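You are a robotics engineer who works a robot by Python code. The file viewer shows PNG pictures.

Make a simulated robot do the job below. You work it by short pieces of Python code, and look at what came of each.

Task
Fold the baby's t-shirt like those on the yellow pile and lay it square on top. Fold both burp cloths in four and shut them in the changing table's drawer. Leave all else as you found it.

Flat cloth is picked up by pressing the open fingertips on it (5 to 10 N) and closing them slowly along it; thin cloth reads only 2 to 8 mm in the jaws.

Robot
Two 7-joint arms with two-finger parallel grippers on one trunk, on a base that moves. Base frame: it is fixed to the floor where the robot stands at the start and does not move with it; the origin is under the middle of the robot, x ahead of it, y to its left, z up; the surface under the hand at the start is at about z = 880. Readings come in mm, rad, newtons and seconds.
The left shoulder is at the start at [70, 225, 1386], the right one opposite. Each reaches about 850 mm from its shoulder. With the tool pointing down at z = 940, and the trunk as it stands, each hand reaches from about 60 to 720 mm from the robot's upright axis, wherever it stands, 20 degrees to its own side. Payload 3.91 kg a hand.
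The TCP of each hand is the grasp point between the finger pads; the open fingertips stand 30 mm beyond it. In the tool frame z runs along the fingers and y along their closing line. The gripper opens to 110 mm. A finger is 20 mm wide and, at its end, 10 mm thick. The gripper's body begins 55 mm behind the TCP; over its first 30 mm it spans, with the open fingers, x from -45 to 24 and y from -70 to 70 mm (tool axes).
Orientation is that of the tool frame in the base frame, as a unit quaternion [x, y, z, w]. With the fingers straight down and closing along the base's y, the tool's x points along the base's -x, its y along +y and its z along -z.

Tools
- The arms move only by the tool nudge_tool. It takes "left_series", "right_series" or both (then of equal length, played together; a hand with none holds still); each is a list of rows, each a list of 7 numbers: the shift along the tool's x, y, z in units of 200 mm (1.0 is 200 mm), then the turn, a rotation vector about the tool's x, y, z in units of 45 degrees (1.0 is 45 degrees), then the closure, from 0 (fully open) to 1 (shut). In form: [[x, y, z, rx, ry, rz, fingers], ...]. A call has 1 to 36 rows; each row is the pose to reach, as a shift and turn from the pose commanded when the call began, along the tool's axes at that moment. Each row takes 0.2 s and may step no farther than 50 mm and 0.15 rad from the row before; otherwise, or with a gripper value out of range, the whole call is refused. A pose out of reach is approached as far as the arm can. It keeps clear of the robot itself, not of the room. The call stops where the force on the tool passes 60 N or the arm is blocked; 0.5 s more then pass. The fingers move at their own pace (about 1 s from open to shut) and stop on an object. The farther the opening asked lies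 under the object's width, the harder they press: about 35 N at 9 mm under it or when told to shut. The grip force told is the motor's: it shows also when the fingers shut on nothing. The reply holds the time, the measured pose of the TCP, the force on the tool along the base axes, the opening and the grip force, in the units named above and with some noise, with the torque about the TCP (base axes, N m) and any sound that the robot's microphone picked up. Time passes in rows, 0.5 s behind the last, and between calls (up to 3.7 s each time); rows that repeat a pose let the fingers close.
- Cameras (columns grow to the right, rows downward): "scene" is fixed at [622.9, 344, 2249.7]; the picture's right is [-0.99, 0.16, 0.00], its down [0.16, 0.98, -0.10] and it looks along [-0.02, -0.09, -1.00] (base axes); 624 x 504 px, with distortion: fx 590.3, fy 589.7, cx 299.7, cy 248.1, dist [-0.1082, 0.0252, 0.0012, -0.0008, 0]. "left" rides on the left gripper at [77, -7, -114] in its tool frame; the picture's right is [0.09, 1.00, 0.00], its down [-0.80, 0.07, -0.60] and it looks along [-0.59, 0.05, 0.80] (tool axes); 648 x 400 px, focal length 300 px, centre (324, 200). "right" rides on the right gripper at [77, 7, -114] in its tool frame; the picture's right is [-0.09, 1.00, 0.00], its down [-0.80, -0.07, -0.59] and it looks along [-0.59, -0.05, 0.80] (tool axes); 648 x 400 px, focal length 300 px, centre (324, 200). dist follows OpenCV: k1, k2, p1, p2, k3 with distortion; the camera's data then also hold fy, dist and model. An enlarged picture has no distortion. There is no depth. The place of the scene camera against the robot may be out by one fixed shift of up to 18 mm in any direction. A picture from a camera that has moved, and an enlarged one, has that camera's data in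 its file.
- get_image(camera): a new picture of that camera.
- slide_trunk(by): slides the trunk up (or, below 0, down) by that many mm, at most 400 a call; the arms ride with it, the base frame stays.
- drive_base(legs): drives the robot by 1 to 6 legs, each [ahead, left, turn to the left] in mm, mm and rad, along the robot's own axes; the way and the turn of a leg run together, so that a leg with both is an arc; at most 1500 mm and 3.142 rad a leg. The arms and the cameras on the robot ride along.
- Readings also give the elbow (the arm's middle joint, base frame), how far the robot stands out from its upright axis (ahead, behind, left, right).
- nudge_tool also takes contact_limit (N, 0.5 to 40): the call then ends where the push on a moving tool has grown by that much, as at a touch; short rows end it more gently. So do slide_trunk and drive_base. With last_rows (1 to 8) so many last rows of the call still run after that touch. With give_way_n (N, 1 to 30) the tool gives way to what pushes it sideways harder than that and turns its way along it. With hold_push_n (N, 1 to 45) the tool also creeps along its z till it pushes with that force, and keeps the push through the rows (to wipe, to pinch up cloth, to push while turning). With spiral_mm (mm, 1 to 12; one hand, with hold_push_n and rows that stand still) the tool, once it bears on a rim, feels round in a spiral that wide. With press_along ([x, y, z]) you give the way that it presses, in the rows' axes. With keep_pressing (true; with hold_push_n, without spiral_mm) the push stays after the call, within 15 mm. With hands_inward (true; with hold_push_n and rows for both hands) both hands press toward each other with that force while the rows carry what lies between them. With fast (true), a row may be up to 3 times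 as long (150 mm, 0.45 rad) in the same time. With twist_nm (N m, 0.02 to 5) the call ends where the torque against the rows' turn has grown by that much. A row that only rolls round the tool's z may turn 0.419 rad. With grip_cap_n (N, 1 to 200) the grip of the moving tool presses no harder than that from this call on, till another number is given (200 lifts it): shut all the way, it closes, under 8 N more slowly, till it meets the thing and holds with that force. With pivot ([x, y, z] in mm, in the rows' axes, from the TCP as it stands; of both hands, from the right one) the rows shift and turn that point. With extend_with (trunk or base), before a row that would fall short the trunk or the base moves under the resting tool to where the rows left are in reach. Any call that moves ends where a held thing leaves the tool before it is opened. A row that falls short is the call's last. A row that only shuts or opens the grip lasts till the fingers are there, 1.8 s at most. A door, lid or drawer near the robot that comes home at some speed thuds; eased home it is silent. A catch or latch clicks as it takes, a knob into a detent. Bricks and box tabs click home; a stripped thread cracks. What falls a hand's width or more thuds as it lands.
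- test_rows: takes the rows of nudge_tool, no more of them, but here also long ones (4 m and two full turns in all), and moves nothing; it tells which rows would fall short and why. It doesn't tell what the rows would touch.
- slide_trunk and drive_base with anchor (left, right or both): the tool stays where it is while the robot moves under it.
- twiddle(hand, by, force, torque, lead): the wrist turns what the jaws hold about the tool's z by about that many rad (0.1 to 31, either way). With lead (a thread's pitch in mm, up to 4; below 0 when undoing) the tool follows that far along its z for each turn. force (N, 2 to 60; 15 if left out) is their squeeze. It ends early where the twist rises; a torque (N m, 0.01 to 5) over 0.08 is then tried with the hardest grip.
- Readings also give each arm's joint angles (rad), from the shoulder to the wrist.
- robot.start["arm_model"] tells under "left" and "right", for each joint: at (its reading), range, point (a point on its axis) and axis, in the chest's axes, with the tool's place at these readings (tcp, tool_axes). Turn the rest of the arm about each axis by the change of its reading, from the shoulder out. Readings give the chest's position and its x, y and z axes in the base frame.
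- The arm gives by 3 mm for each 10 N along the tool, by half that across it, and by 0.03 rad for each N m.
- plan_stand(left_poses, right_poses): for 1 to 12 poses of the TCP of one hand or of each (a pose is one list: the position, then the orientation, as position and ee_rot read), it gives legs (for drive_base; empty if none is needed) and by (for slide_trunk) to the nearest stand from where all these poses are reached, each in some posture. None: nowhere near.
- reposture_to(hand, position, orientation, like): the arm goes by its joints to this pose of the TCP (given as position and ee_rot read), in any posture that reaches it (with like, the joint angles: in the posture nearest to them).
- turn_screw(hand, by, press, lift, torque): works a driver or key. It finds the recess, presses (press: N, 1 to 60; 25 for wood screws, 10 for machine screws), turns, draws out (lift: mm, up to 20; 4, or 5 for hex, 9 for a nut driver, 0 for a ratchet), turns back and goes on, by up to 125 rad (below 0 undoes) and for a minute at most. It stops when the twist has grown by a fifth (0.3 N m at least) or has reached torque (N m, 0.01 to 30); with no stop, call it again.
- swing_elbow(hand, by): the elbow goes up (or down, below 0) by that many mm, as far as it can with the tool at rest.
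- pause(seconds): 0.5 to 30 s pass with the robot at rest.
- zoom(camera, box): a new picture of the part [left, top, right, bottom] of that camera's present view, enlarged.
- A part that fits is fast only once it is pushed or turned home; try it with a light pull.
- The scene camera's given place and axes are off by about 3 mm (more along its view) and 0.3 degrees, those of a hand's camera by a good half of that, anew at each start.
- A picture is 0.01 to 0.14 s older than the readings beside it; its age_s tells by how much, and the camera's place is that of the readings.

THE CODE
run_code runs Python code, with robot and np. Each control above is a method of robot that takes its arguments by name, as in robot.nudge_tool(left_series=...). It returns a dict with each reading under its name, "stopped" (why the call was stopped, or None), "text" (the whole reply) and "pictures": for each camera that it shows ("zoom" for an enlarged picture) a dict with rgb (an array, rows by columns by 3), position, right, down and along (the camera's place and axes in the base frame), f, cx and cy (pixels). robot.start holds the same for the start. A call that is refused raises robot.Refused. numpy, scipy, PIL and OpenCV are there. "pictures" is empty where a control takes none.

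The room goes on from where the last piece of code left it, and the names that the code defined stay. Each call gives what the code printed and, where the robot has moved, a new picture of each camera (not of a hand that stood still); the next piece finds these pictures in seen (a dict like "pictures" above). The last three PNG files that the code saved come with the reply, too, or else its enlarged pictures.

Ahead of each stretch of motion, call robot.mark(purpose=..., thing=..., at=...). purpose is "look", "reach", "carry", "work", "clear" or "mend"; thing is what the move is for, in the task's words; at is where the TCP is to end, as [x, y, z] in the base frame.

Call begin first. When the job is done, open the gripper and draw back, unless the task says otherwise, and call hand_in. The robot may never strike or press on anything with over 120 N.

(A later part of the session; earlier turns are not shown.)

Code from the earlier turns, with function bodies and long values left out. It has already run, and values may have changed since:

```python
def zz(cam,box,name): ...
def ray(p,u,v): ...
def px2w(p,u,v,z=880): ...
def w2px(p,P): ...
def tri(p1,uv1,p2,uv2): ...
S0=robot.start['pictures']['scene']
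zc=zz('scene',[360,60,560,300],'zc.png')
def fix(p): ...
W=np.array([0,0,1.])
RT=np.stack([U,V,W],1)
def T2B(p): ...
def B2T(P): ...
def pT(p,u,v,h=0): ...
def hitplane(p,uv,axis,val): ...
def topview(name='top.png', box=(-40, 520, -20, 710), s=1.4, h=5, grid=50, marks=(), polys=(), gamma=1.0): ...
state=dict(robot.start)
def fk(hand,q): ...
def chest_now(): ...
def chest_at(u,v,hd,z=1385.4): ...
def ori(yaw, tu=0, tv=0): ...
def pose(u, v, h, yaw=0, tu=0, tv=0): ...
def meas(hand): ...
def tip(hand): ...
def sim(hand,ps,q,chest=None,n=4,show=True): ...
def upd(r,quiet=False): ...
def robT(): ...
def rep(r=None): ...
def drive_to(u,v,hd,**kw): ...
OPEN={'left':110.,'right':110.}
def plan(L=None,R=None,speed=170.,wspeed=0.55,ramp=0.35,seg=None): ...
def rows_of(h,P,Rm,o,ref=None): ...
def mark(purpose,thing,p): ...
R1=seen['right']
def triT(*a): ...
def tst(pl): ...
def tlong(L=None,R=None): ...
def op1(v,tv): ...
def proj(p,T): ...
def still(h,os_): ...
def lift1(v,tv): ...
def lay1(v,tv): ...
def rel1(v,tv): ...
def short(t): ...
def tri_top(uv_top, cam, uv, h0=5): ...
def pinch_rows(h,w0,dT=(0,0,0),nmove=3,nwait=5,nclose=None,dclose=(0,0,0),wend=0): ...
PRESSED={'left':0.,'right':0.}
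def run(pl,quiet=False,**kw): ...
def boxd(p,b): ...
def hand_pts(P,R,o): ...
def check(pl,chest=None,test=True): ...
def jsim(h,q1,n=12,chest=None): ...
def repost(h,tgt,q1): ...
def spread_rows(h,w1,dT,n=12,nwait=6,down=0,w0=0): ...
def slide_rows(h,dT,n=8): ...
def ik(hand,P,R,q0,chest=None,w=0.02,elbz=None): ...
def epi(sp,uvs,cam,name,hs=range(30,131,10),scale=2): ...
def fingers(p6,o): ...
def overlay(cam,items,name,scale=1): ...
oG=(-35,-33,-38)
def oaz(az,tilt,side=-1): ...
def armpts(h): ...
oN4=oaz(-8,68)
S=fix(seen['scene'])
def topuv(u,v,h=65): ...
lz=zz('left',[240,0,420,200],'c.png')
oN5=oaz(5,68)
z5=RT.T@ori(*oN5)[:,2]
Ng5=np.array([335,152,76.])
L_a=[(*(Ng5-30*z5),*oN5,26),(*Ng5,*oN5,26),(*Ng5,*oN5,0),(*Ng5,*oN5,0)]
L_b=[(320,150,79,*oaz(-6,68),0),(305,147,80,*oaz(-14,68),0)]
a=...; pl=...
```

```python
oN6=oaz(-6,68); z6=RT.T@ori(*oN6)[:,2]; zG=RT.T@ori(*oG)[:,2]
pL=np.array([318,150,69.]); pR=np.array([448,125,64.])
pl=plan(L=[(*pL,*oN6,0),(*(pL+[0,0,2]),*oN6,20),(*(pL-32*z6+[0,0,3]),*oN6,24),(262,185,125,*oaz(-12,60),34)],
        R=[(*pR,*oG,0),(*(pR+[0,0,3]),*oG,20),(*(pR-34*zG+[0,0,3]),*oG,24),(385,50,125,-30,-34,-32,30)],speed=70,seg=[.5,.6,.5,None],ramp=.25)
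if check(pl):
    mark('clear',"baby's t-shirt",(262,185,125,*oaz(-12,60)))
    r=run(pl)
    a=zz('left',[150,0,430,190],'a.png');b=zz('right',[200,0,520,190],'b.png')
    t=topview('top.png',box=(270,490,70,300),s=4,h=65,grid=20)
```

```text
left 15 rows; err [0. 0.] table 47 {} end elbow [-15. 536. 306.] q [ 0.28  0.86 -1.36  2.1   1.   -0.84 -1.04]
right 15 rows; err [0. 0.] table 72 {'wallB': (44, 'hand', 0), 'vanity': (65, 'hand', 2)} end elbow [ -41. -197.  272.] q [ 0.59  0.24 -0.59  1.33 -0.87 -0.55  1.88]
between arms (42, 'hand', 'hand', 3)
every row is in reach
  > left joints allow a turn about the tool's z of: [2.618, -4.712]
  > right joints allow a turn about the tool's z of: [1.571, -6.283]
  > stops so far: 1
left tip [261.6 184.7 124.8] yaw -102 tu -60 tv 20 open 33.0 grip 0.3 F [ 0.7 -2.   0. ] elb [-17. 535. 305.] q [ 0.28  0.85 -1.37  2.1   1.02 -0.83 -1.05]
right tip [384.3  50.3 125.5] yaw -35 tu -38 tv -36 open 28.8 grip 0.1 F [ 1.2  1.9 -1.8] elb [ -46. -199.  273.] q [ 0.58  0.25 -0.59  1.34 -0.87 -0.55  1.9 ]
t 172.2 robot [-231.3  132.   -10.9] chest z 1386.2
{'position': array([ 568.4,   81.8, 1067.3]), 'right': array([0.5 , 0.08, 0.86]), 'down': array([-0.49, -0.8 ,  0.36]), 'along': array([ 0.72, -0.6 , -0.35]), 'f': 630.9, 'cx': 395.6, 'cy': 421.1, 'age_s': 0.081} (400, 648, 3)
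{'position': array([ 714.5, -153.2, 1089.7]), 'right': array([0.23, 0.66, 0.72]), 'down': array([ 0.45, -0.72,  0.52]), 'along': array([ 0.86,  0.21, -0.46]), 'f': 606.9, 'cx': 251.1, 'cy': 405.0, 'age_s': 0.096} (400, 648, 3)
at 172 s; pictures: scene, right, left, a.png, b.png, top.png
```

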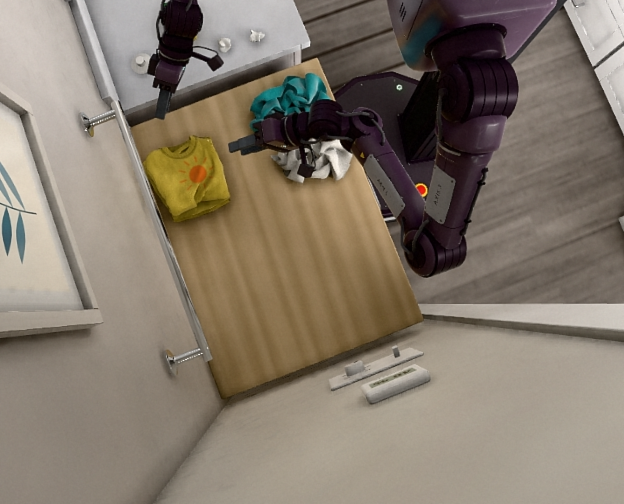

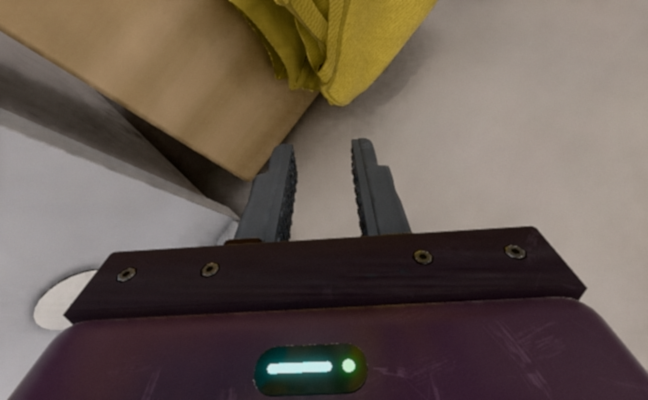

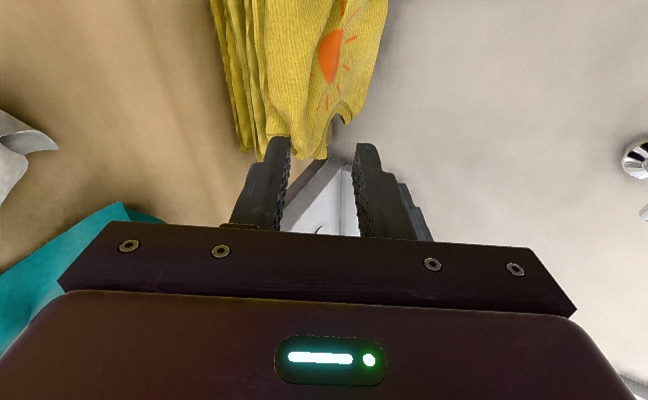

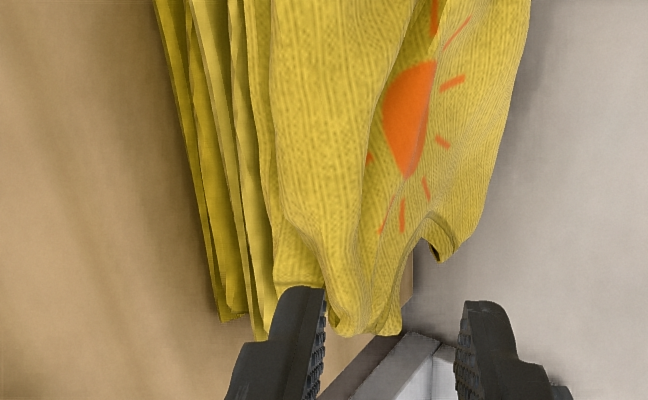

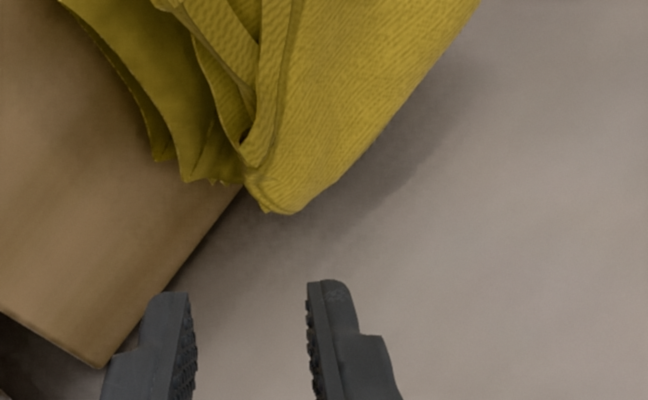

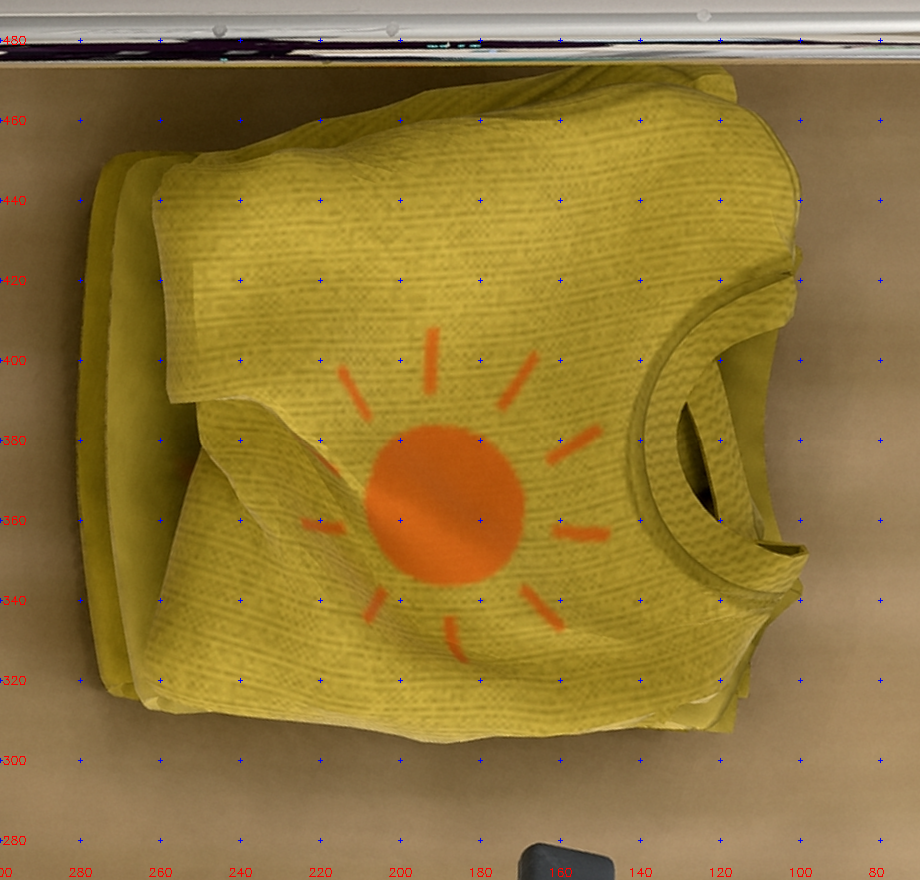

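```python
oS=(-90,0,30)
Sg=(381,240)
L_a=[(320,225,135,-95,-35,24,50),(375,243,118,-90,-8,30,62),(*Sg,95,*oS,62)]
L_b=[(*Sg,55,*oS,62),(387,240,50,*oS,86),(380,250,115,-90,-10,30,86)]
print(short(tlong(L=L_a+L_b)))
pl=plan(L=L_a,speed=100); check(pl); check(plan(L=L_a+L_b,speed=100))
```

```text
every row is in reach
left 13 rows; err [0. 0.] table 120 {'wallL': (45, 'arm', 4), 'wallB': (53, 'hand', 12), 'rail': (-7, 'j5', 12), 'switch': (56, 'arm', 7)} end elbow [118. 490. 400.] q [ 1.04  0.76 -1.15  1.1  -1.22  0.13  0.4 ]
between arms (122, 'hand', 'hand', 0)
every row is in reach
left 19 rows; err [0. 0.] table 111 {'wallL': (45, 'arm', 4), 'wallB': (48, 'hand', 14), 'rail': (-3, 'j5', 11), 'switch': (56, 'arm', 6)} end elbow [ 82. 533. 397.] q [ 0.91  0.93 -1.03  1.4  -1.07  0.01  0.46]
between arms (122, 'hand', 'hand', 0)
every row is in reach
at 172 s; pictures: scene
```

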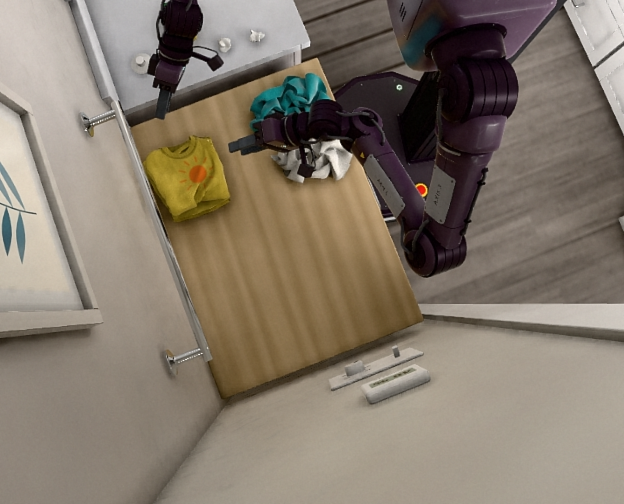

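```python
for lean in (45,52):
    oS=(-90,0,lean)
    L_a=[(315,228,128,-95,-38,32,50),(368,246,114,-90,-12,lean-3,62),(*Sg,95,*oS,62)]
    L_b=[(*Sg,58,*oS,62),(387,240,54,*oS,86),(378,255,112,-90,-12,lean,86)]
    pl=plan(L=L_a,speed=100); check(plan(L=L_a+L_b,speed=100))
    sim('left',[x[:6] for x in [(262,185,125,*oaz(-12,60))]+L_a+L_b],state['left_joint angles'],n=8)
```

```text
left 20 rows; err [0. 0.] table 79 {'wallL': (31, 'arm', 5), 'wallB': (47, 'wrist', 15), 'rail': (18, 'j5', 12), 'switch': (49, 'arm', 9)} end elbow [ 57. 551. 388.] q [ 0.76  0.99 -0.97  1.35 -0.89  0.3   0.36]
between arms (124, 'hand', 'hand', 0)
every row is in reach
left [ 262.    185.    125.   -102.    -58.69   12.47] q [ 0.29  0.86 -1.36  2.1   0.99 -0.84 -1.04] err 0 0 elb [-15. 536. 307.] j5 [ 16. 266. 219.] wr [ 76. 225. 235.]
left [315. 228. 128. -95. -38.  32.] q [ 0.4   1.24 -0.96  2.02 -0.25 -0.37  0.25] err 0 0 elb [-12. 601. 409.] j5 [157. 394. 308.] wr [187. 336. 270.]
left [368. 246. 114. -90. -12.  42.] q [ 0.74  1.   -0.94  1.44 -0.91  0.2   0.4 ] err 0 0 elb [ 53. 553. 387.] j5 [306. 430. 334.] wr [326. 392. 273.]
left [381. 240.  95. -90.   0.  45.] q [ 0.95  0.78 -1.08  0.99 -1.15  0.4   0.26] err 0 0 elb [106. 497. 386.] j5 [374. 424. 319.] wr [381. 396. 251.]
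left [381. 240.  58. -90.   0.  45.] q [ 0.94  0.72 -1.13  0.86 -1.11  0.44  0.19] err 0 0 elb [111. 480. 375.] j5 [375. 422. 284.] wr [381. 396. 214.]
left [387. 240.  54. -90.   0.  45.] q [ 0.97  0.68 -1.16  0.79 -1.12  0.46  0.16] err 0 0 elb [117. 470. 376.] j5 [382. 420. 280.] wr [387. 396. 210.]
left [378. 255. 112. -90. -12.  45.] q [ 0.74  0.99 -0.94  1.35 -0.91  0.29  0.35] err 0 0 elb [ 56. 550. 384.] j5 [315. 445. 325.] wr [337. 409. 263.]
left 20 rows; err [0. 0.] table 59 {'wallL': (31, 'arm', 5), 'wallB': (47, 'wrist', 15), 'rail': (33, 'j5', 12), 'switch': (50, 'arm', 9)} end elbow [ 54. 552. 386.] q [ 0.75  1.   -1.01  1.29 -0.81  0.46  0.35]
between arms (124, 'hand', 'hand', 0)
every row is in reach
left [ 262.    185.    125.   -102.    -58.69   12.47] q [ 0.29  0.86 -1.36  2.1   0.99 -0.84 -1.04] err 0 0 elb [-15. 536. 307.] j5 [ 16. 266. 219.] wr [ 76. 225. 235.]
left [315. 228. 128. -95. -38.  32.] q [ 0.4   1.24 -0.96  2.02 -0.25 -0.37  0.25] err 0 0 elb [-12. 601. 409.] j5 [157. 394. 308.] wr [187. 336. 270.]
left [368. 246. 114. -90. -12.  49.] q [ 0.71  1.01 -0.95  1.38 -0.84  0.35  0.37] err 0 0 elb [ 49. 555. 384.] j5 [304. 447. 315.] wr [328. 411. 254.]
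left [381. 240.  95. -90.   0.  52.] q [ 0.96  0.78 -1.15  0.93 -1.09  0.58  0.22] err 0 0 elb [106. 497. 385.] j5 [372. 438. 301.] wr [381. 413. 230.]
left [381. 240.  58. -90.   0.  52.] q [ 0.96  0.7  -1.22  0.77 -1.06  0.64  0.16] err 0 0 elb [114. 476. 375.] j5 [374. 433. 265.] wr [381. 413. 193.]
left [387. 240.  54. -90.   0.  52.] q [ 0.99  0.66 -1.27  0.69 -1.06  0.68  0.14] err 0 0 elb [121. 464. 376.] j5 [381. 431. 262.] wr [387. 413. 189.]
left [378. 255. 112. -90. -12.  52.] q [ 0.73  0.99 -0.96  1.29 -0.84  0.45  0.33] err 0 0 elb [ 53. 550. 382.] j5 [313. 460. 306.] wr [338. 427. 243.]
at 172 s; pictures: scene
```

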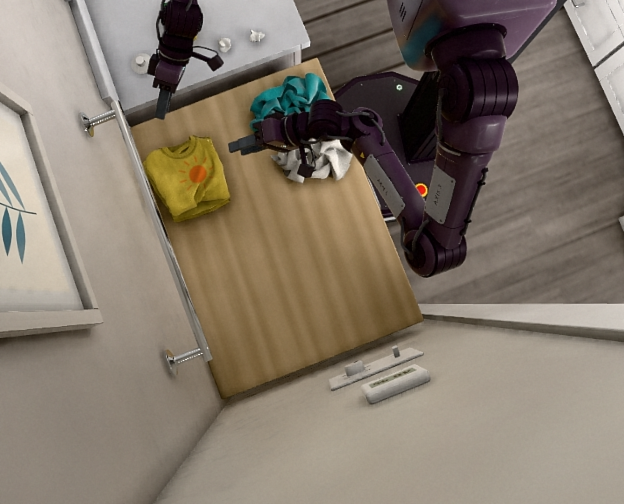

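```python
oS=(-90,0,50)
for L_a in ([(350,205,125,-100,-50,18,50),(385,238,116,-92,-20,40,62),(*Sg,95,*oS,62)],
            [(360,190,122,-98,-42,12,50),(388,232,114,-92,-12,38,62),(*Sg,95,*oS,62)],
            [(375,205,120,-100,-55,16,50),(392,238,116,-92,-25,40,62),(*Sg,95,*oS,62)]):
    check(plan(L=L_a,speed=100))
tg=(378,243,112,-90,-6,50)
for q0 in ([0.5,0.1,0,0.9,0.5,-0.9,-1.5],[0.5,0.4,-0.5,0.9,-0.8,-0.5,-1.0],[0.6,0.2,0.3,0.9,-1.2,0.4,0.2]):
    q1,e,e2,pts=ik('left',*pose(*tg),q0); print(q1,round(e),round(e2),pts[3:6].round().tolist())
```

```text
left 17 rows; err [0. 0.] table 106 {'wallL': (66, 'arm', 7), 'wallB': (53, 'wrist', 16), 'rail': (27, 'j5', 16), 'switch': (63, 'arm', 10)} end elbow [104. 490. 374.] q [ 0.9   0.75 -0.98  0.9  -1.21  0.44  0.15]
between arms (119, 'hand', 'hand', 1)
every row is in reach
left 16 rows; err [0. 0.] table 106 {'wallB': (53, 'wrist', 15), 'rail': (26, 'j5', 14)} end elbow [104. 489. 373.] q [ 0.9   0.74 -0.97  0.89 -1.22  0.43  0.14]
between arms (107, 'hand', 'hand', 5)
every row is in reach
left 19 rows; err [0. 0.] table 106 {'wallL': (68, 'arm', 10), 'wallB': (53, 'wrist', 18), 'rail': (27, 'j5', 18), 'switch': (64, 'arm', 12)} end elbow [104. 490. 374.] q [ 0.9   0.75 -0.98  0.9  -1.21  0.44  0.15]
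between arms (117, 'hand', 'hand', 1)
every row is in reach
[ 0.68 -0.3   0.91  1.3   0.45 -1.9  -2.42] 0 0 [[57.0, 228.0, 289.0], [311.0, 356.0, 273.0], [358.0, 411.0, 252.0]]
[ 0.65  0.73 -0.51  1.07 -1.3   0.15  0.09] 0 0 [[68.0, 499.0, 336.0], [350.0, 461.0, 308.0], [358.0, 411.0, 252.0]]
[ 0.65  0.74 -0.52  1.08 -1.29  0.16  0.09] 0 0 [[68.0, 500.0, 336.0], [350.0, 460.0, 309.0], [358.0, 411.0, 252.0]]
at 172 s; pictures: scene
```

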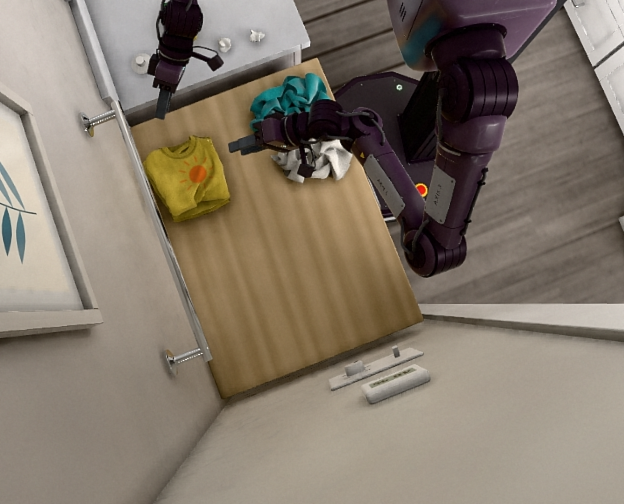

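```python
L_a=[(350,205,127,-100,-50,18,50),(383,238,118,-92,-20,40,62),(381,240,96,-90,-6,50,62),(381,240,66,-90,0,50,62)]
pl=plan(L=L_a,speed=100,seg=[None,None,None,.6])
if check(pl):
    mark('mend',"baby's t-shirt",L_a[-1])
    r=run(pl)
    t=topview('top.png',box=(270,490,70,300),s=4,h=65,grid=20)
```

```text
left 19 rows; err [0. 0.] table 77 {'wallL': (65, 'arm', 7), 'wallB': (53, 'wrist', 18), 'rail': (47, 'j5', 15), 'switch': (63, 'arm', 10)} end elbow [110. 472. 365.] q [ 0.9   0.68 -1.    0.76 -1.2   0.46  0.06]
between arms (119, 'hand', 'hand', 1)
every row is in reach
  > left joints allow a turn about the tool's z of: [4.363, -3.142]
  > stops so far: 1
left tip [382.9 241.1  65.8] yaw -90 tu 0 tv 50 open 62.0 grip 0.0 F [ 1.2 -1.5  0.3] elb [107. 473. 362.] q [ 0.88  0.67 -0.94  0.76 -1.24  0.41  0.04]
right tip [384.7  51.5 125.2] yaw -35 tu -38 tv -36 open 28.8 grip 0.2 F [ 0.7  1.6 -1.8] elb [ -47. -198.  272.] q [ 0.58  0.25 -0.59  1.35 -0.87 -0.55  1.9 ]
t 176.6 robot [-231.3  132.   -10.9] chest z 1386.3
at 177 s; pictures: scene, left, top.png
```

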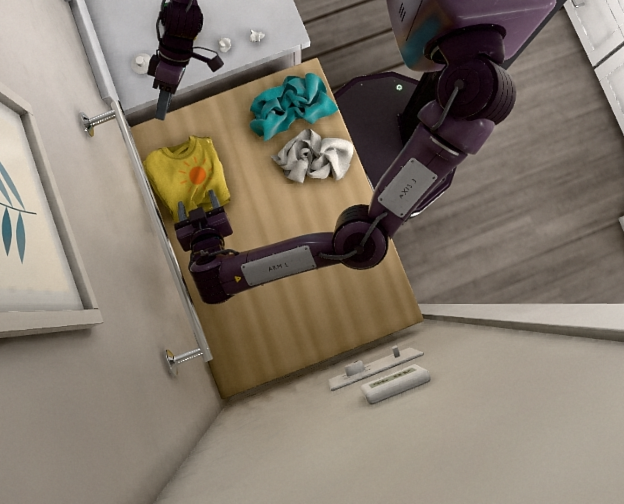

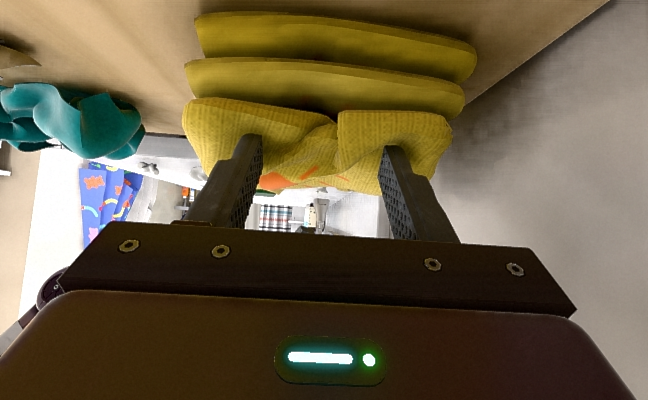

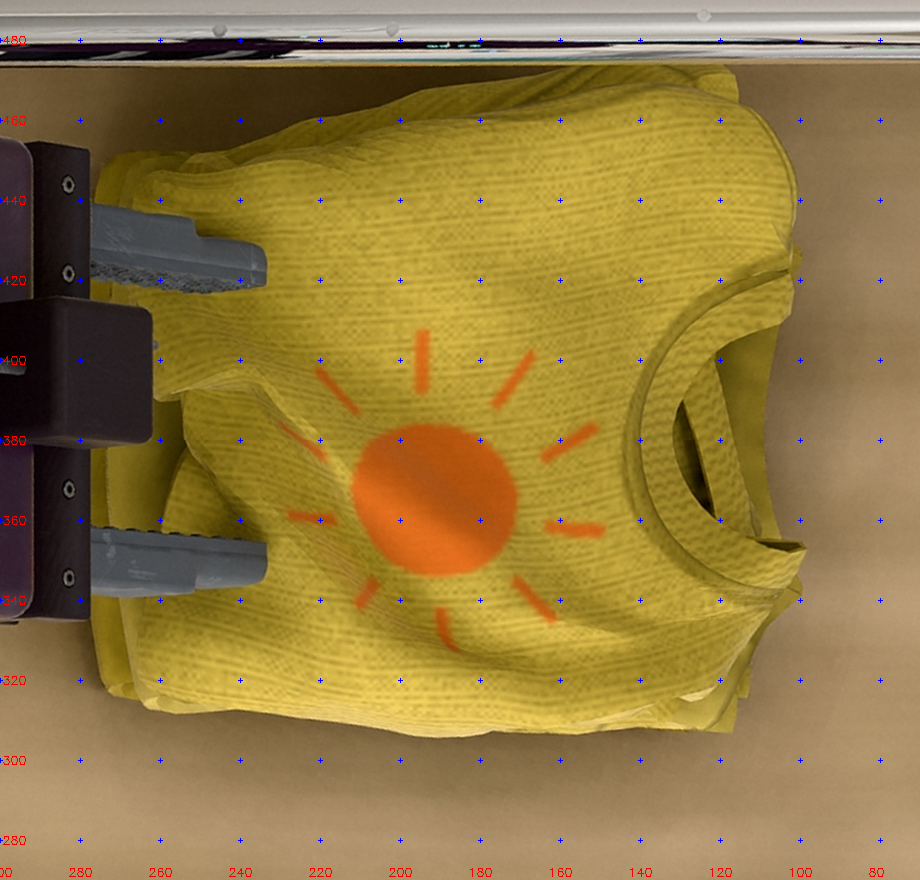

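```python
P0,R0_=meas('left'); dn=[float(x) for x in R0_.T@(-W)]
mark('mend',"baby's t-shirt",(387,241,54,-90,0,50))
r=upd(robot.nudge_tool(left_series=spread_rows('left',86,(4,0,0),n=6,nwait=6,w0=62),hold_push_n=4,press_along=dn))
OPEN['left']=86.;PRESSED['left']=2.5
t=topview('top.png',box=(270,490,70,300),s=4,h=65,grid=20)
```

```text
> left joints allow a turn about the tool's z of: [4.363, -3.316]
  > stops so far: 1
left tip [386.2 240.4  60.3] yaw -90 tu 0 tv 50 open 86.2 grip 0.1 F [-2.5 -2.8  2.7] elb [112. 463. 364.] q [ 0.91  0.64 -0.97  0.7  -1.24  0.44  0.  ]
right tip [384.7  51.4 125.5] yaw -35 tu -38 tv -36 open 28.8 grip 0.0 F [ 0.8  1.5 -1.5] elb [ -46. -199.  272.] q [ 0.58  0.25 -0.59  1.35 -0.87 -0.55  1.9 ]
t 179.9 robot [-231.3  132.   -10.9] chest z 1386.3
at 180 s; pictures: scene, left, top.png
```

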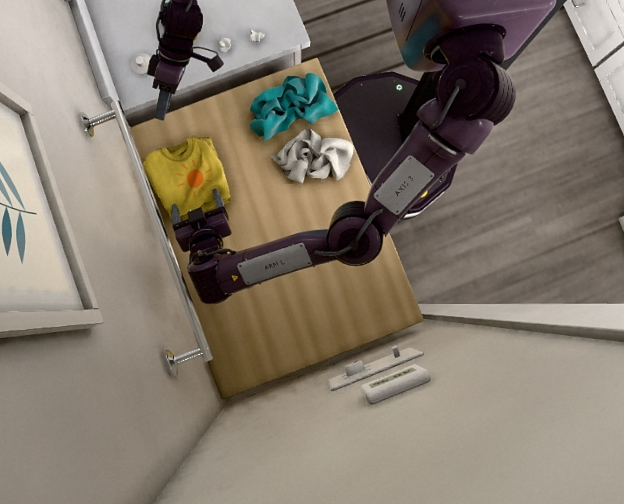

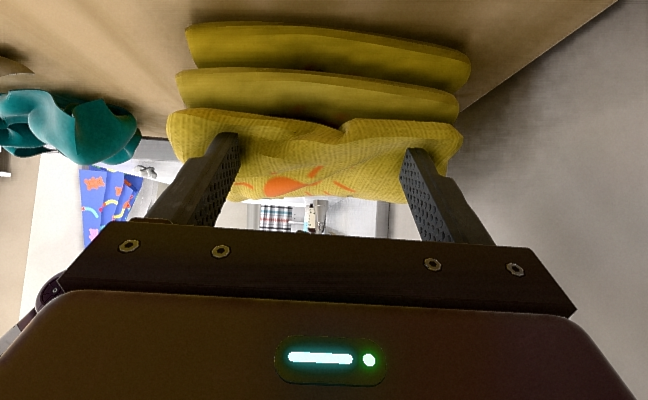

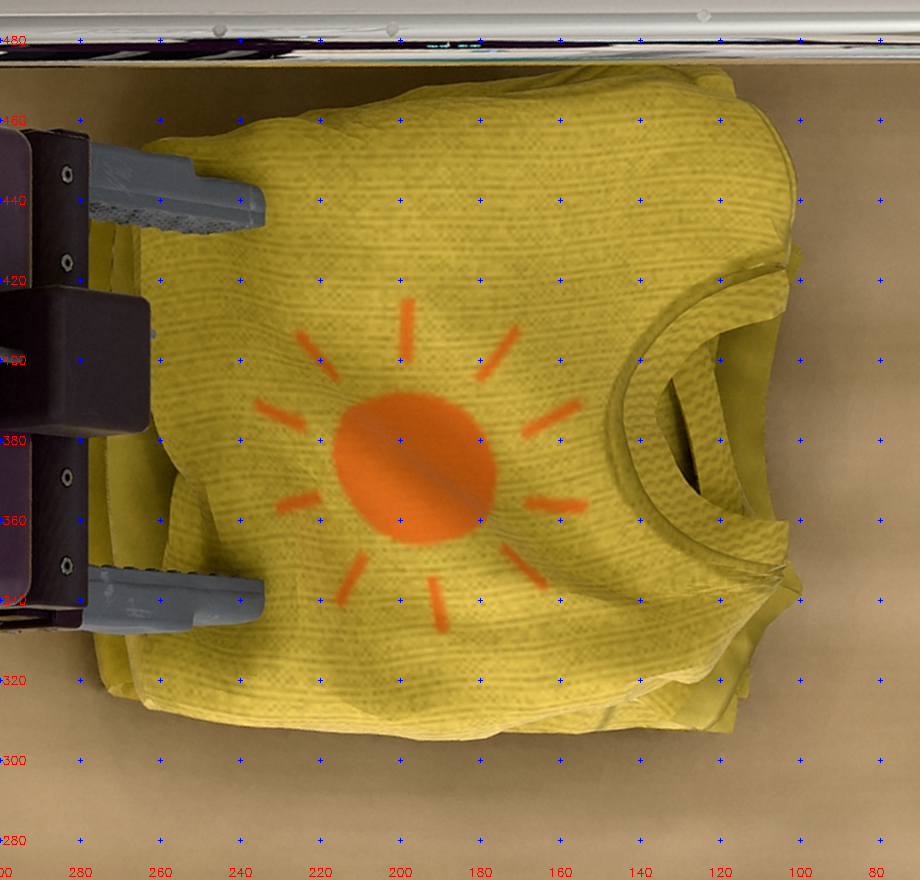

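```python
t=topview('a.png',box=(-10,215,150,315),s=4.6,h=20,grid=20,gamma=1.25)
t=topview('b.png',box=(-10,230,10,175),s=4.4,h=20,grid=20,gamma=0.75)
```

```text
at 180 s; pictures: a.png, b.png
```

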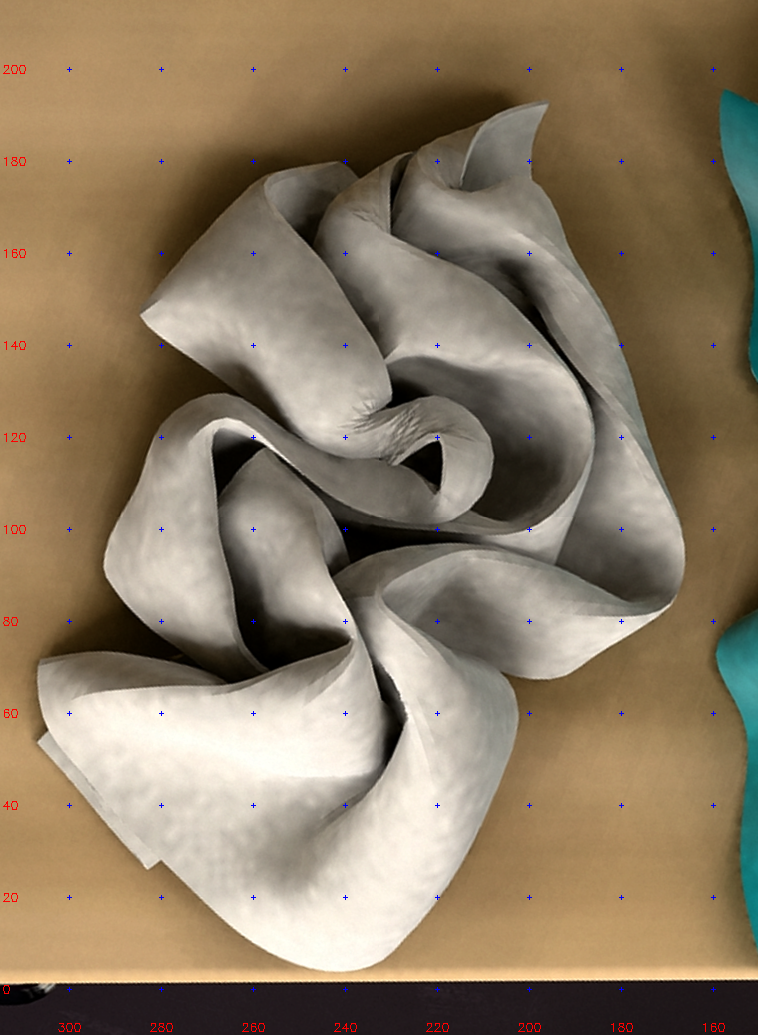

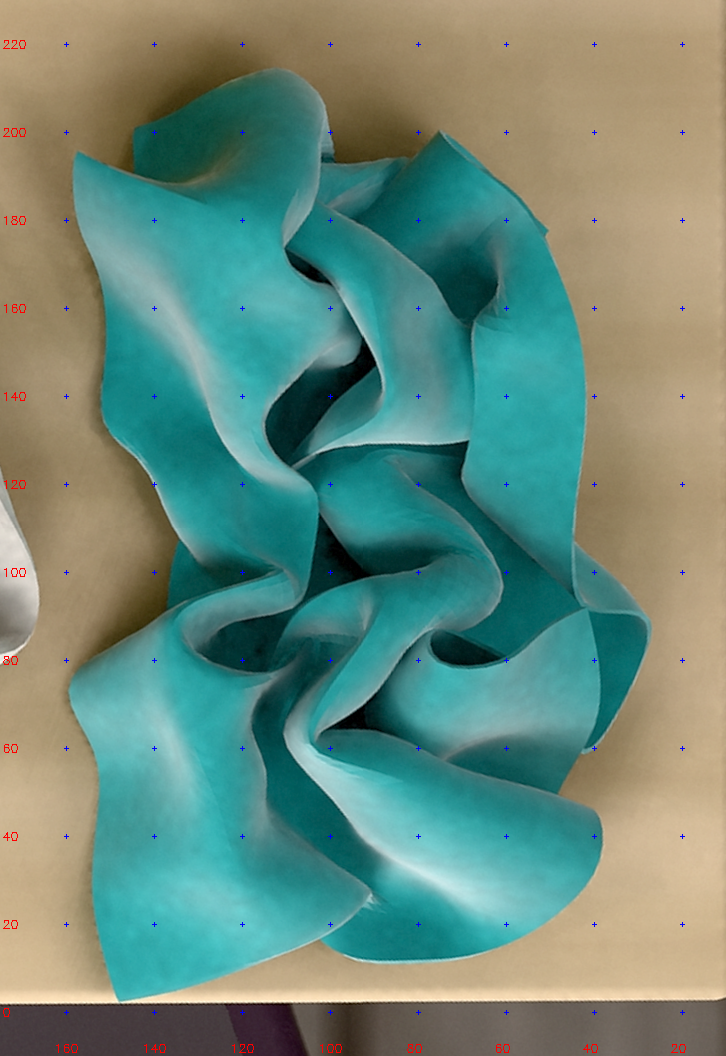

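```python
L_c=[(385,246,100,-90,-6,50,86),(372,225,126,-92,-35,28,70),(320,200,140,-80,-48,0,50),(290,200,140,-60,-42,-8,36)]
R_c=[(384,50,128,-35,-34,-32,30),(365,25,135,-25,-32,-25,30),(330,-10,140,-10,-30,-15,30),(300,-20,140,0,-28,-10,30)]
pl=plan(L=L_c,R=R_c,speed=130); check(pl)
qL=sim('left',[(386,240,60,-90,0,50)]+[x[:6] for x in L_c],state['left_joint angles'],n=8)
Zc=fix(zc)
print('column foot',[ (px2w(Zc,*uv,235)-np.array([5,-1.7,0])).round().tolist() for uv in [(323,182),(345,287),(420,272)]])
```

```text
left 17 rows; err [0. 0.] table 80 {'wallL': (65, 'arm', 7), 'wallB': (49, 'hand', 0), 'rail': (40, 'j5', 1), 'switch': (62, 'arm', 5)} end elbow [ 19. 510. 302.] q [ 0.41  0.76 -0.99  2.08 -0.09 -1.51  0.29]
right 17 rows; err [0. 0.] table 190 {} end elbow [ -42. -268.  314.] q [ 0.73  0.5  -0.83  1.7  -1.22 -0.82  1.93]
between arms (116, 'hand', 'hand', 16)
every row is in reach
left [386. 240.  60. -90.   0.  50.] q [ 0.93  0.65 -1.04  0.7  -1.2   0.49  0.04] err 0 0 elb [117. 464. 366.] j5 [385. 437. 271.] wr [386. 409. 201.]
left [385. 246. 100. -90.  -6.  50.] q [ 0.78  0.82 -0.85  1.07 -1.11  0.37  0.18] err 0 0 elb [ 80. 514. 364.] j5 [353. 451. 305.] wr [365. 414. 240.]
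left [372. 225. 126. -92. -35.  28.] q [ 0.47  1.04 -0.8   1.82 -0.57 -0.4   0.29] err 0 0 elb [ 16. 568. 367.] j5 [225. 378. 324.] wr [251. 322. 282.]
left [320. 200. 140. -80. -48.   0.] q [ 0.63  0.91 -1.21  2.06 -0.17 -1.27  0.24] err 0 0 elb [ 46. 536. 351.] j5 [143. 272. 306.] wr [157. 200. 287.]
left [290. 200. 140. -60. -42.  -8.] q [ 0.4   0.76 -0.97  2.08 -0.15 -1.51  0.33] err 0 0 elb [ 18. 509. 301.] j5 [126. 245. 304.] wr [143. 172. 302.]
column foot [[-67.0, -98.0, 235.0], [-69.0, 88.0, 235.0], [-200.0, 83.0, 235.0]]
at 180 s; pictures: scene
```

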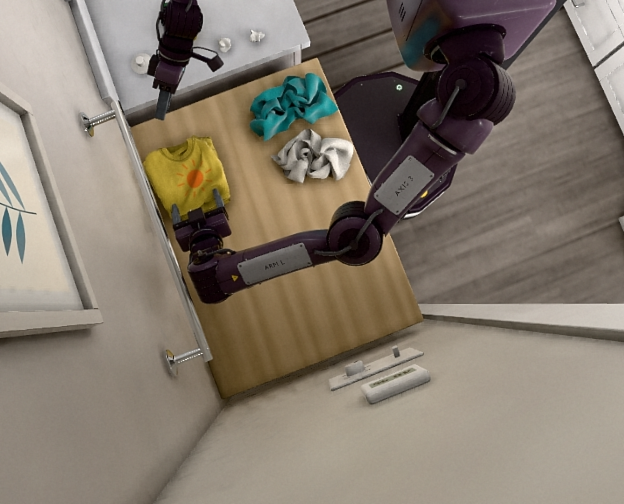

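```python
L_c=[(385,246,98,-90,-7,50,86),(370,222,126,-92,-36,26,70),(320,200,140,-80,-48,0,50),(290,200,140,-60,-42,-8,36)]
pl=plan(L=L_c,R=R_c,speed=130)
if check(pl):
    mark('clear',"baby's t-shirt",L_c[-1])
    r=run(pl)
    t=topview('top.png',box=(270,490,70,300),s=4,h=65,grid=20)
    a=zz('left',[150,0,470,200],'a.png');b=zz('right',[330,0,648,200],'b.png')
```

```text
left 17 rows; err [0. 0.] table 80 {'wallL': (68, 'arm', 7), 'wallB': (49, 'hand', 0), 'rail': (44, 'j5', 1), 'switch': (63, 'arm', 5)} end elbow [ 19. 510. 302.] q [ 0.41  0.76 -0.99  2.08 -0.09 -1.51  0.28]
right 17 rows; err [0. 0.] table 190 {} end elbow [ -42. -268.  314.] q [ 0.73  0.5  -0.83  1.7  -1.22 -0.82  1.93]
between arms (116, 'hand', 'hand', 16)
every row is in reach
  > left joints allow a turn about the tool's z of: [4.189, -3.84]
  > right joints allow a turn about the tool's z of: [2.443, -5.76]
  > stops so far: 1
left tip [289.9 199.2 143.2] yaw -65 tu -42 tv -10 open 37.7 grip 0.1 F [ 1.5 -2.2 -1. ] elb [ 15. 510. 301.] q [ 0.4   0.76 -0.99  2.09 -0.07 -1.52  0.26]
right tip [300.2 -20.9 139.8] yaw -3 tu -28 tv -10 open 28.8 grip 0.1 F [1.2 1.9 0.2] elb [ -52. -257.  301.] q [ 0.66  0.46 -0.75  1.7  -1.25 -0.88  1.88]
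t 184.4 robot [-231.3  132.   -10.9] chest z 1386.0
{'position': array([ 582.5,   42.9, 1104.8]), 'right': array([0.47, 0.63, 0.62]), 'down': array([ 0.13, -0.74,  0.66]), 'along': array([ 0.87, -0.23, -0.43]), 'f': 599.4, 'cx': 352.0, 'cy': 400.0, 'age_s': 0.077} (400, 648, 3)
{'position': array([ 644.4, -228.9, 1107. ]), 'right': array([-0.16,  0.97,  0.2 ]), 'down': array([ 0.46, -0.11,  0.88]), 'along': array([ 0.87,  0.23, -0.43]), 'f': 599.4, 'cx': 0.0, 'cy': 400.0, 'age_s': 0.092} (400, 648, 3)
at 184 s; pictures: scene, right, left, top.png, a.png, b.png
```

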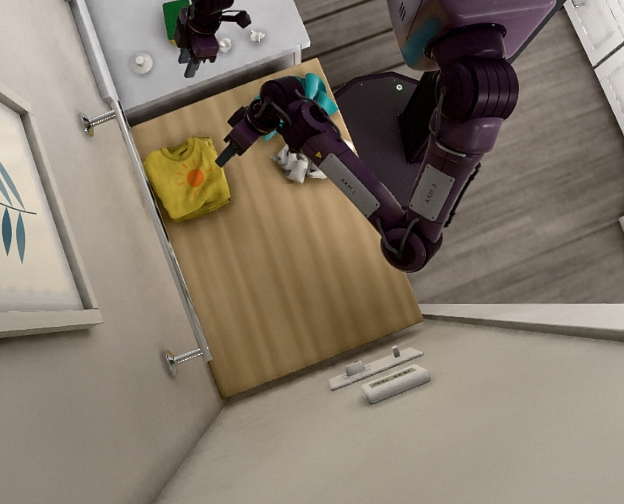

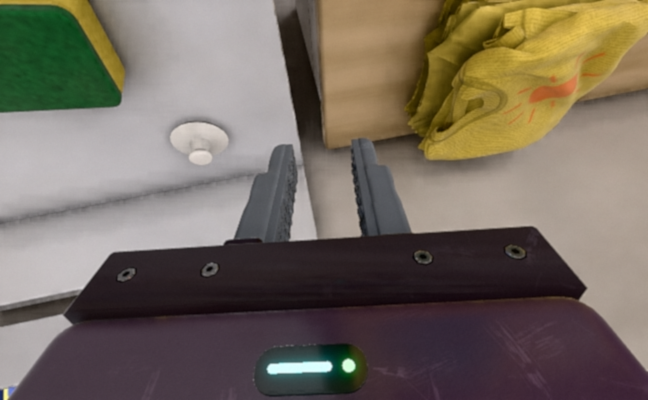

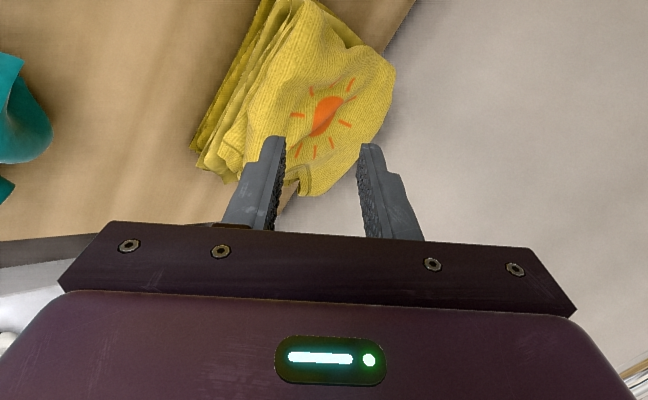

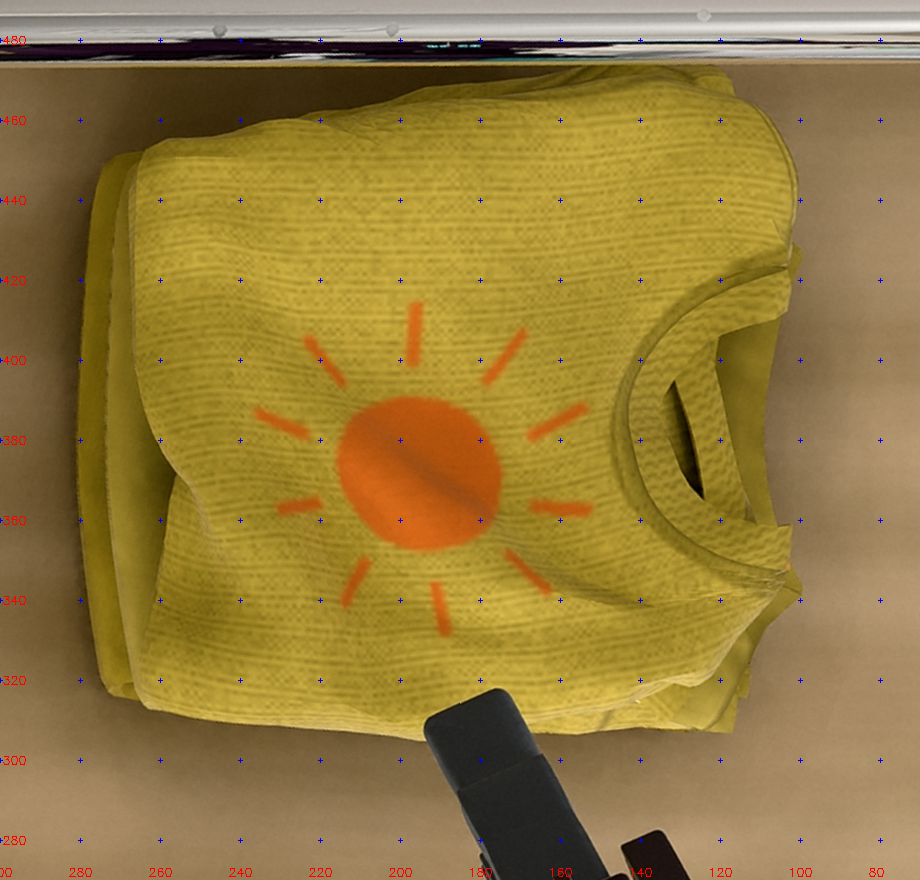

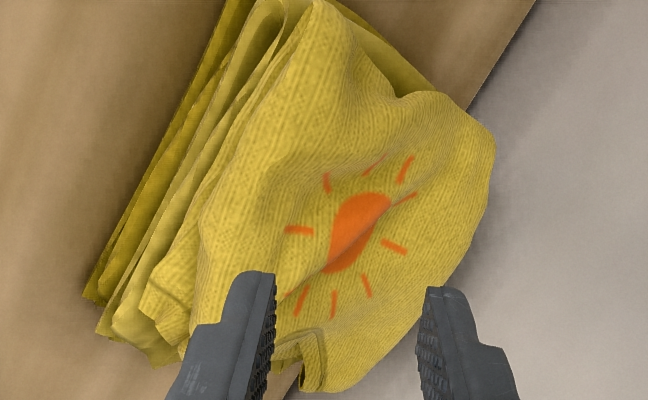

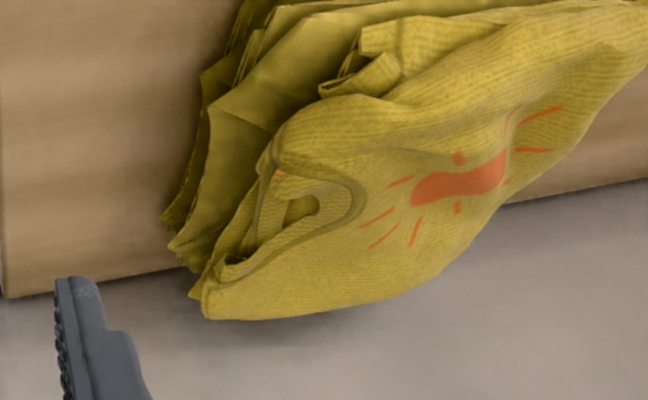

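```python
S=fix(seen['scene'])
print('sun',triT(a,(357,232),b,(457,184)))
mark('reach','white burp cloth',(147,284,10))
r=drive_to(-355,178,15)
```

```text
sun (array([370.5, 197.8,  70.9]), np.float64(1.9))
leg [-123.03   50.77] 0.45276692252650297
  > stops so far: 1
left tip [ 83.1 466.8 143.1] yaw -39 tu -37 tv -29 open 37.7 grip 0.0 F [ 0.6  0.6 -0.4] elb [-300.  626.  302.] q [ 0.4   0.76 -0.99  2.09 -0.07 -1.52  0.26]
right tip [189.  272.6 139.9] yaw 23 tu -22 tv -22 open 28.8 grip 0.1 F [ 0.8  2.3 -1. ] elb [-25. -93. 301.] q [ 0.66  0.46 -0.75  1.7  -1.25 -0.88  1.88]
t 186.7 robot [-356.5  178.2   14.8] chest z 1386.0
at 187 s; pictures: scene, right, left
```

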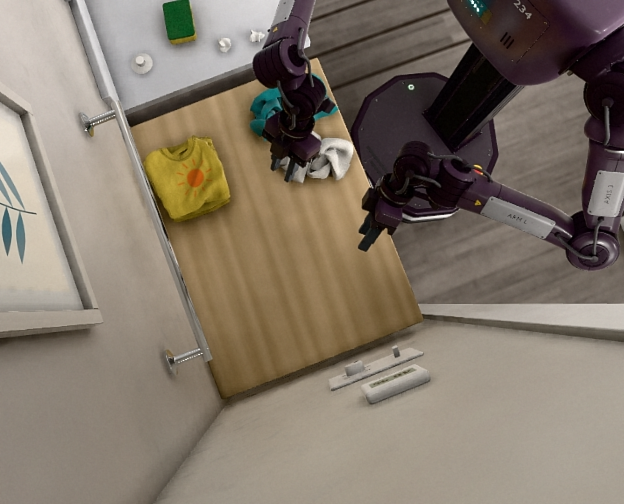

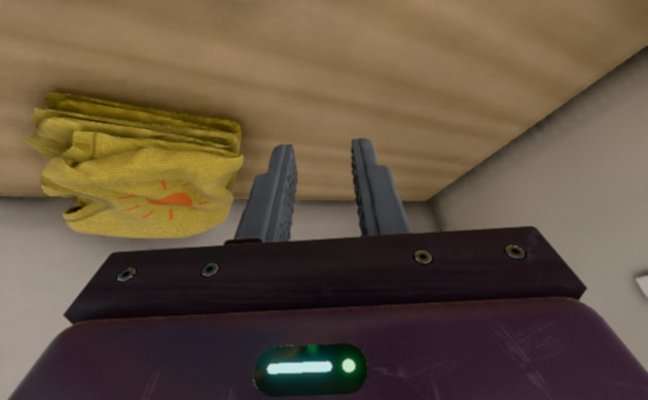

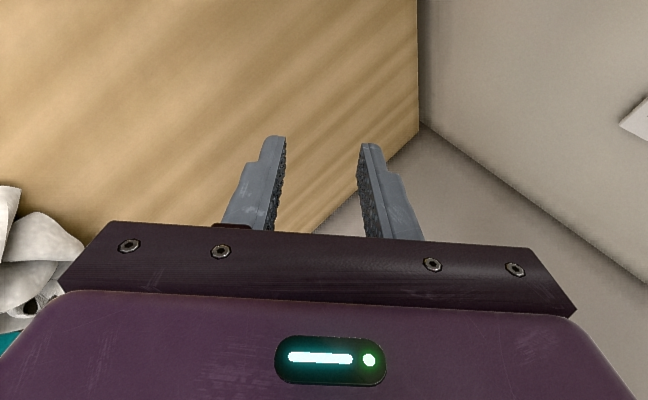

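```python
S=fix(S0)
def topuv(u,v,h=20): return tuple(w2px(S,T2B([u,v,h]))[0])
crop=dict(R1); crop['rgb']=R1['rgb'][0:220,60:330]; crop['cx']=R1['cx']-60
epi(S,[topuv(147,284),topuv(193,196),topuv(177,257),topuv(187,212),topuv(196,157),topuv(128,263)],crop,'a.png',hs=range(0,51,10),scale=4)
tg=(135,305,75,-42,-20,8)
for q0 in ([-0.1,0.05,-0.3,1.7,0.8,-1.3,-1.4],[-0.1,0.1,-0.3,1.7,0.,-1.3,-0.6],[-0.1,0.3,-0.6,1.7,-0.8,-1.3,0.6]):
    q1,e,e2,pts=ik('left',*pose(*tg),q0); print(q1,round(e),round(e2),pts[3:6].round().tolist())
check(plan(L=[(120,380,120,-42,-30,0,34),(*tg,30),(150,275,25,-42,-5,5,30)],R=[(215,200,130,50,-22,-22,30),(215,140,100,90,-12,-25,30),(215,140,90,100,-8,-25,30)]))
```

```text
0 (255, 0, 0) [(np.float64(150.0), np.float64(292.0)), (np.float64(153.0), np.float64(299.0))]
1 (0, 0, 255) [(np.float64(195.0), np.float64(206.0)), (np.float64(197.0), np.float64(217.0))]
2 (0, 160, 0) [(np.float64(179.0), np.float64(266.0)), (np.float64(181.0), np.float64(274.0))]
3 (255, 0, 255) [(np.float64(189.0), np.float64(222.0)), (np.float64(191.0), np.float64(232.0))]
4 (0, 200, 200) [(np.float64(198.0), np.float64(168.0)), (np.float64(199.0), np.float64(180.0))]
5 (255, 255, 255) [(np.float64(132.0), np.float64(271.0)), (np.float64(135.0), np.float64(280.0))]
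[ 0.09 -0.24 -0.45  1.64  0.74 -1.42 -1.3 ] 0 0 [[-280.0, 346.0, 222.0], [-4.0, 296.0, 275.0], [60.0, 335.0, 280.0]]
[ 0.08 -0.13 -0.38  1.69 -0.02 -1.45 -0.6 ] 0 0 [[-292.0, 378.0, 214.0], [-12.0, 345.0, 262.0], [60.0, 335.0, 280.0]]
[ 0.26 -0.01 -0.34  1.58 -1.05 -1.36  0.43] 0 0 [[-251.0, 429.0, 223.0], [29.0, 403.0, 275.0], [60.0, 335.0, 280.0]]
left 15 rows; err [0. 0.] table 106 {} end elbow [-217.  376.  238.] q [ 0.34 -0.21 -0.37  1.25 -0.35 -1.54 -0.23]
right 15 rows; err [0. 0.] table 145 {} end elbow [ -24. -189.  363.] q [ 0.76  0.85 -0.92  1.55 -1.13 -0.26  0.45]
between arms (103, 'hand', 'hand', 14)
every row is in reach
at 187 s; pictures: scene, a.png
```

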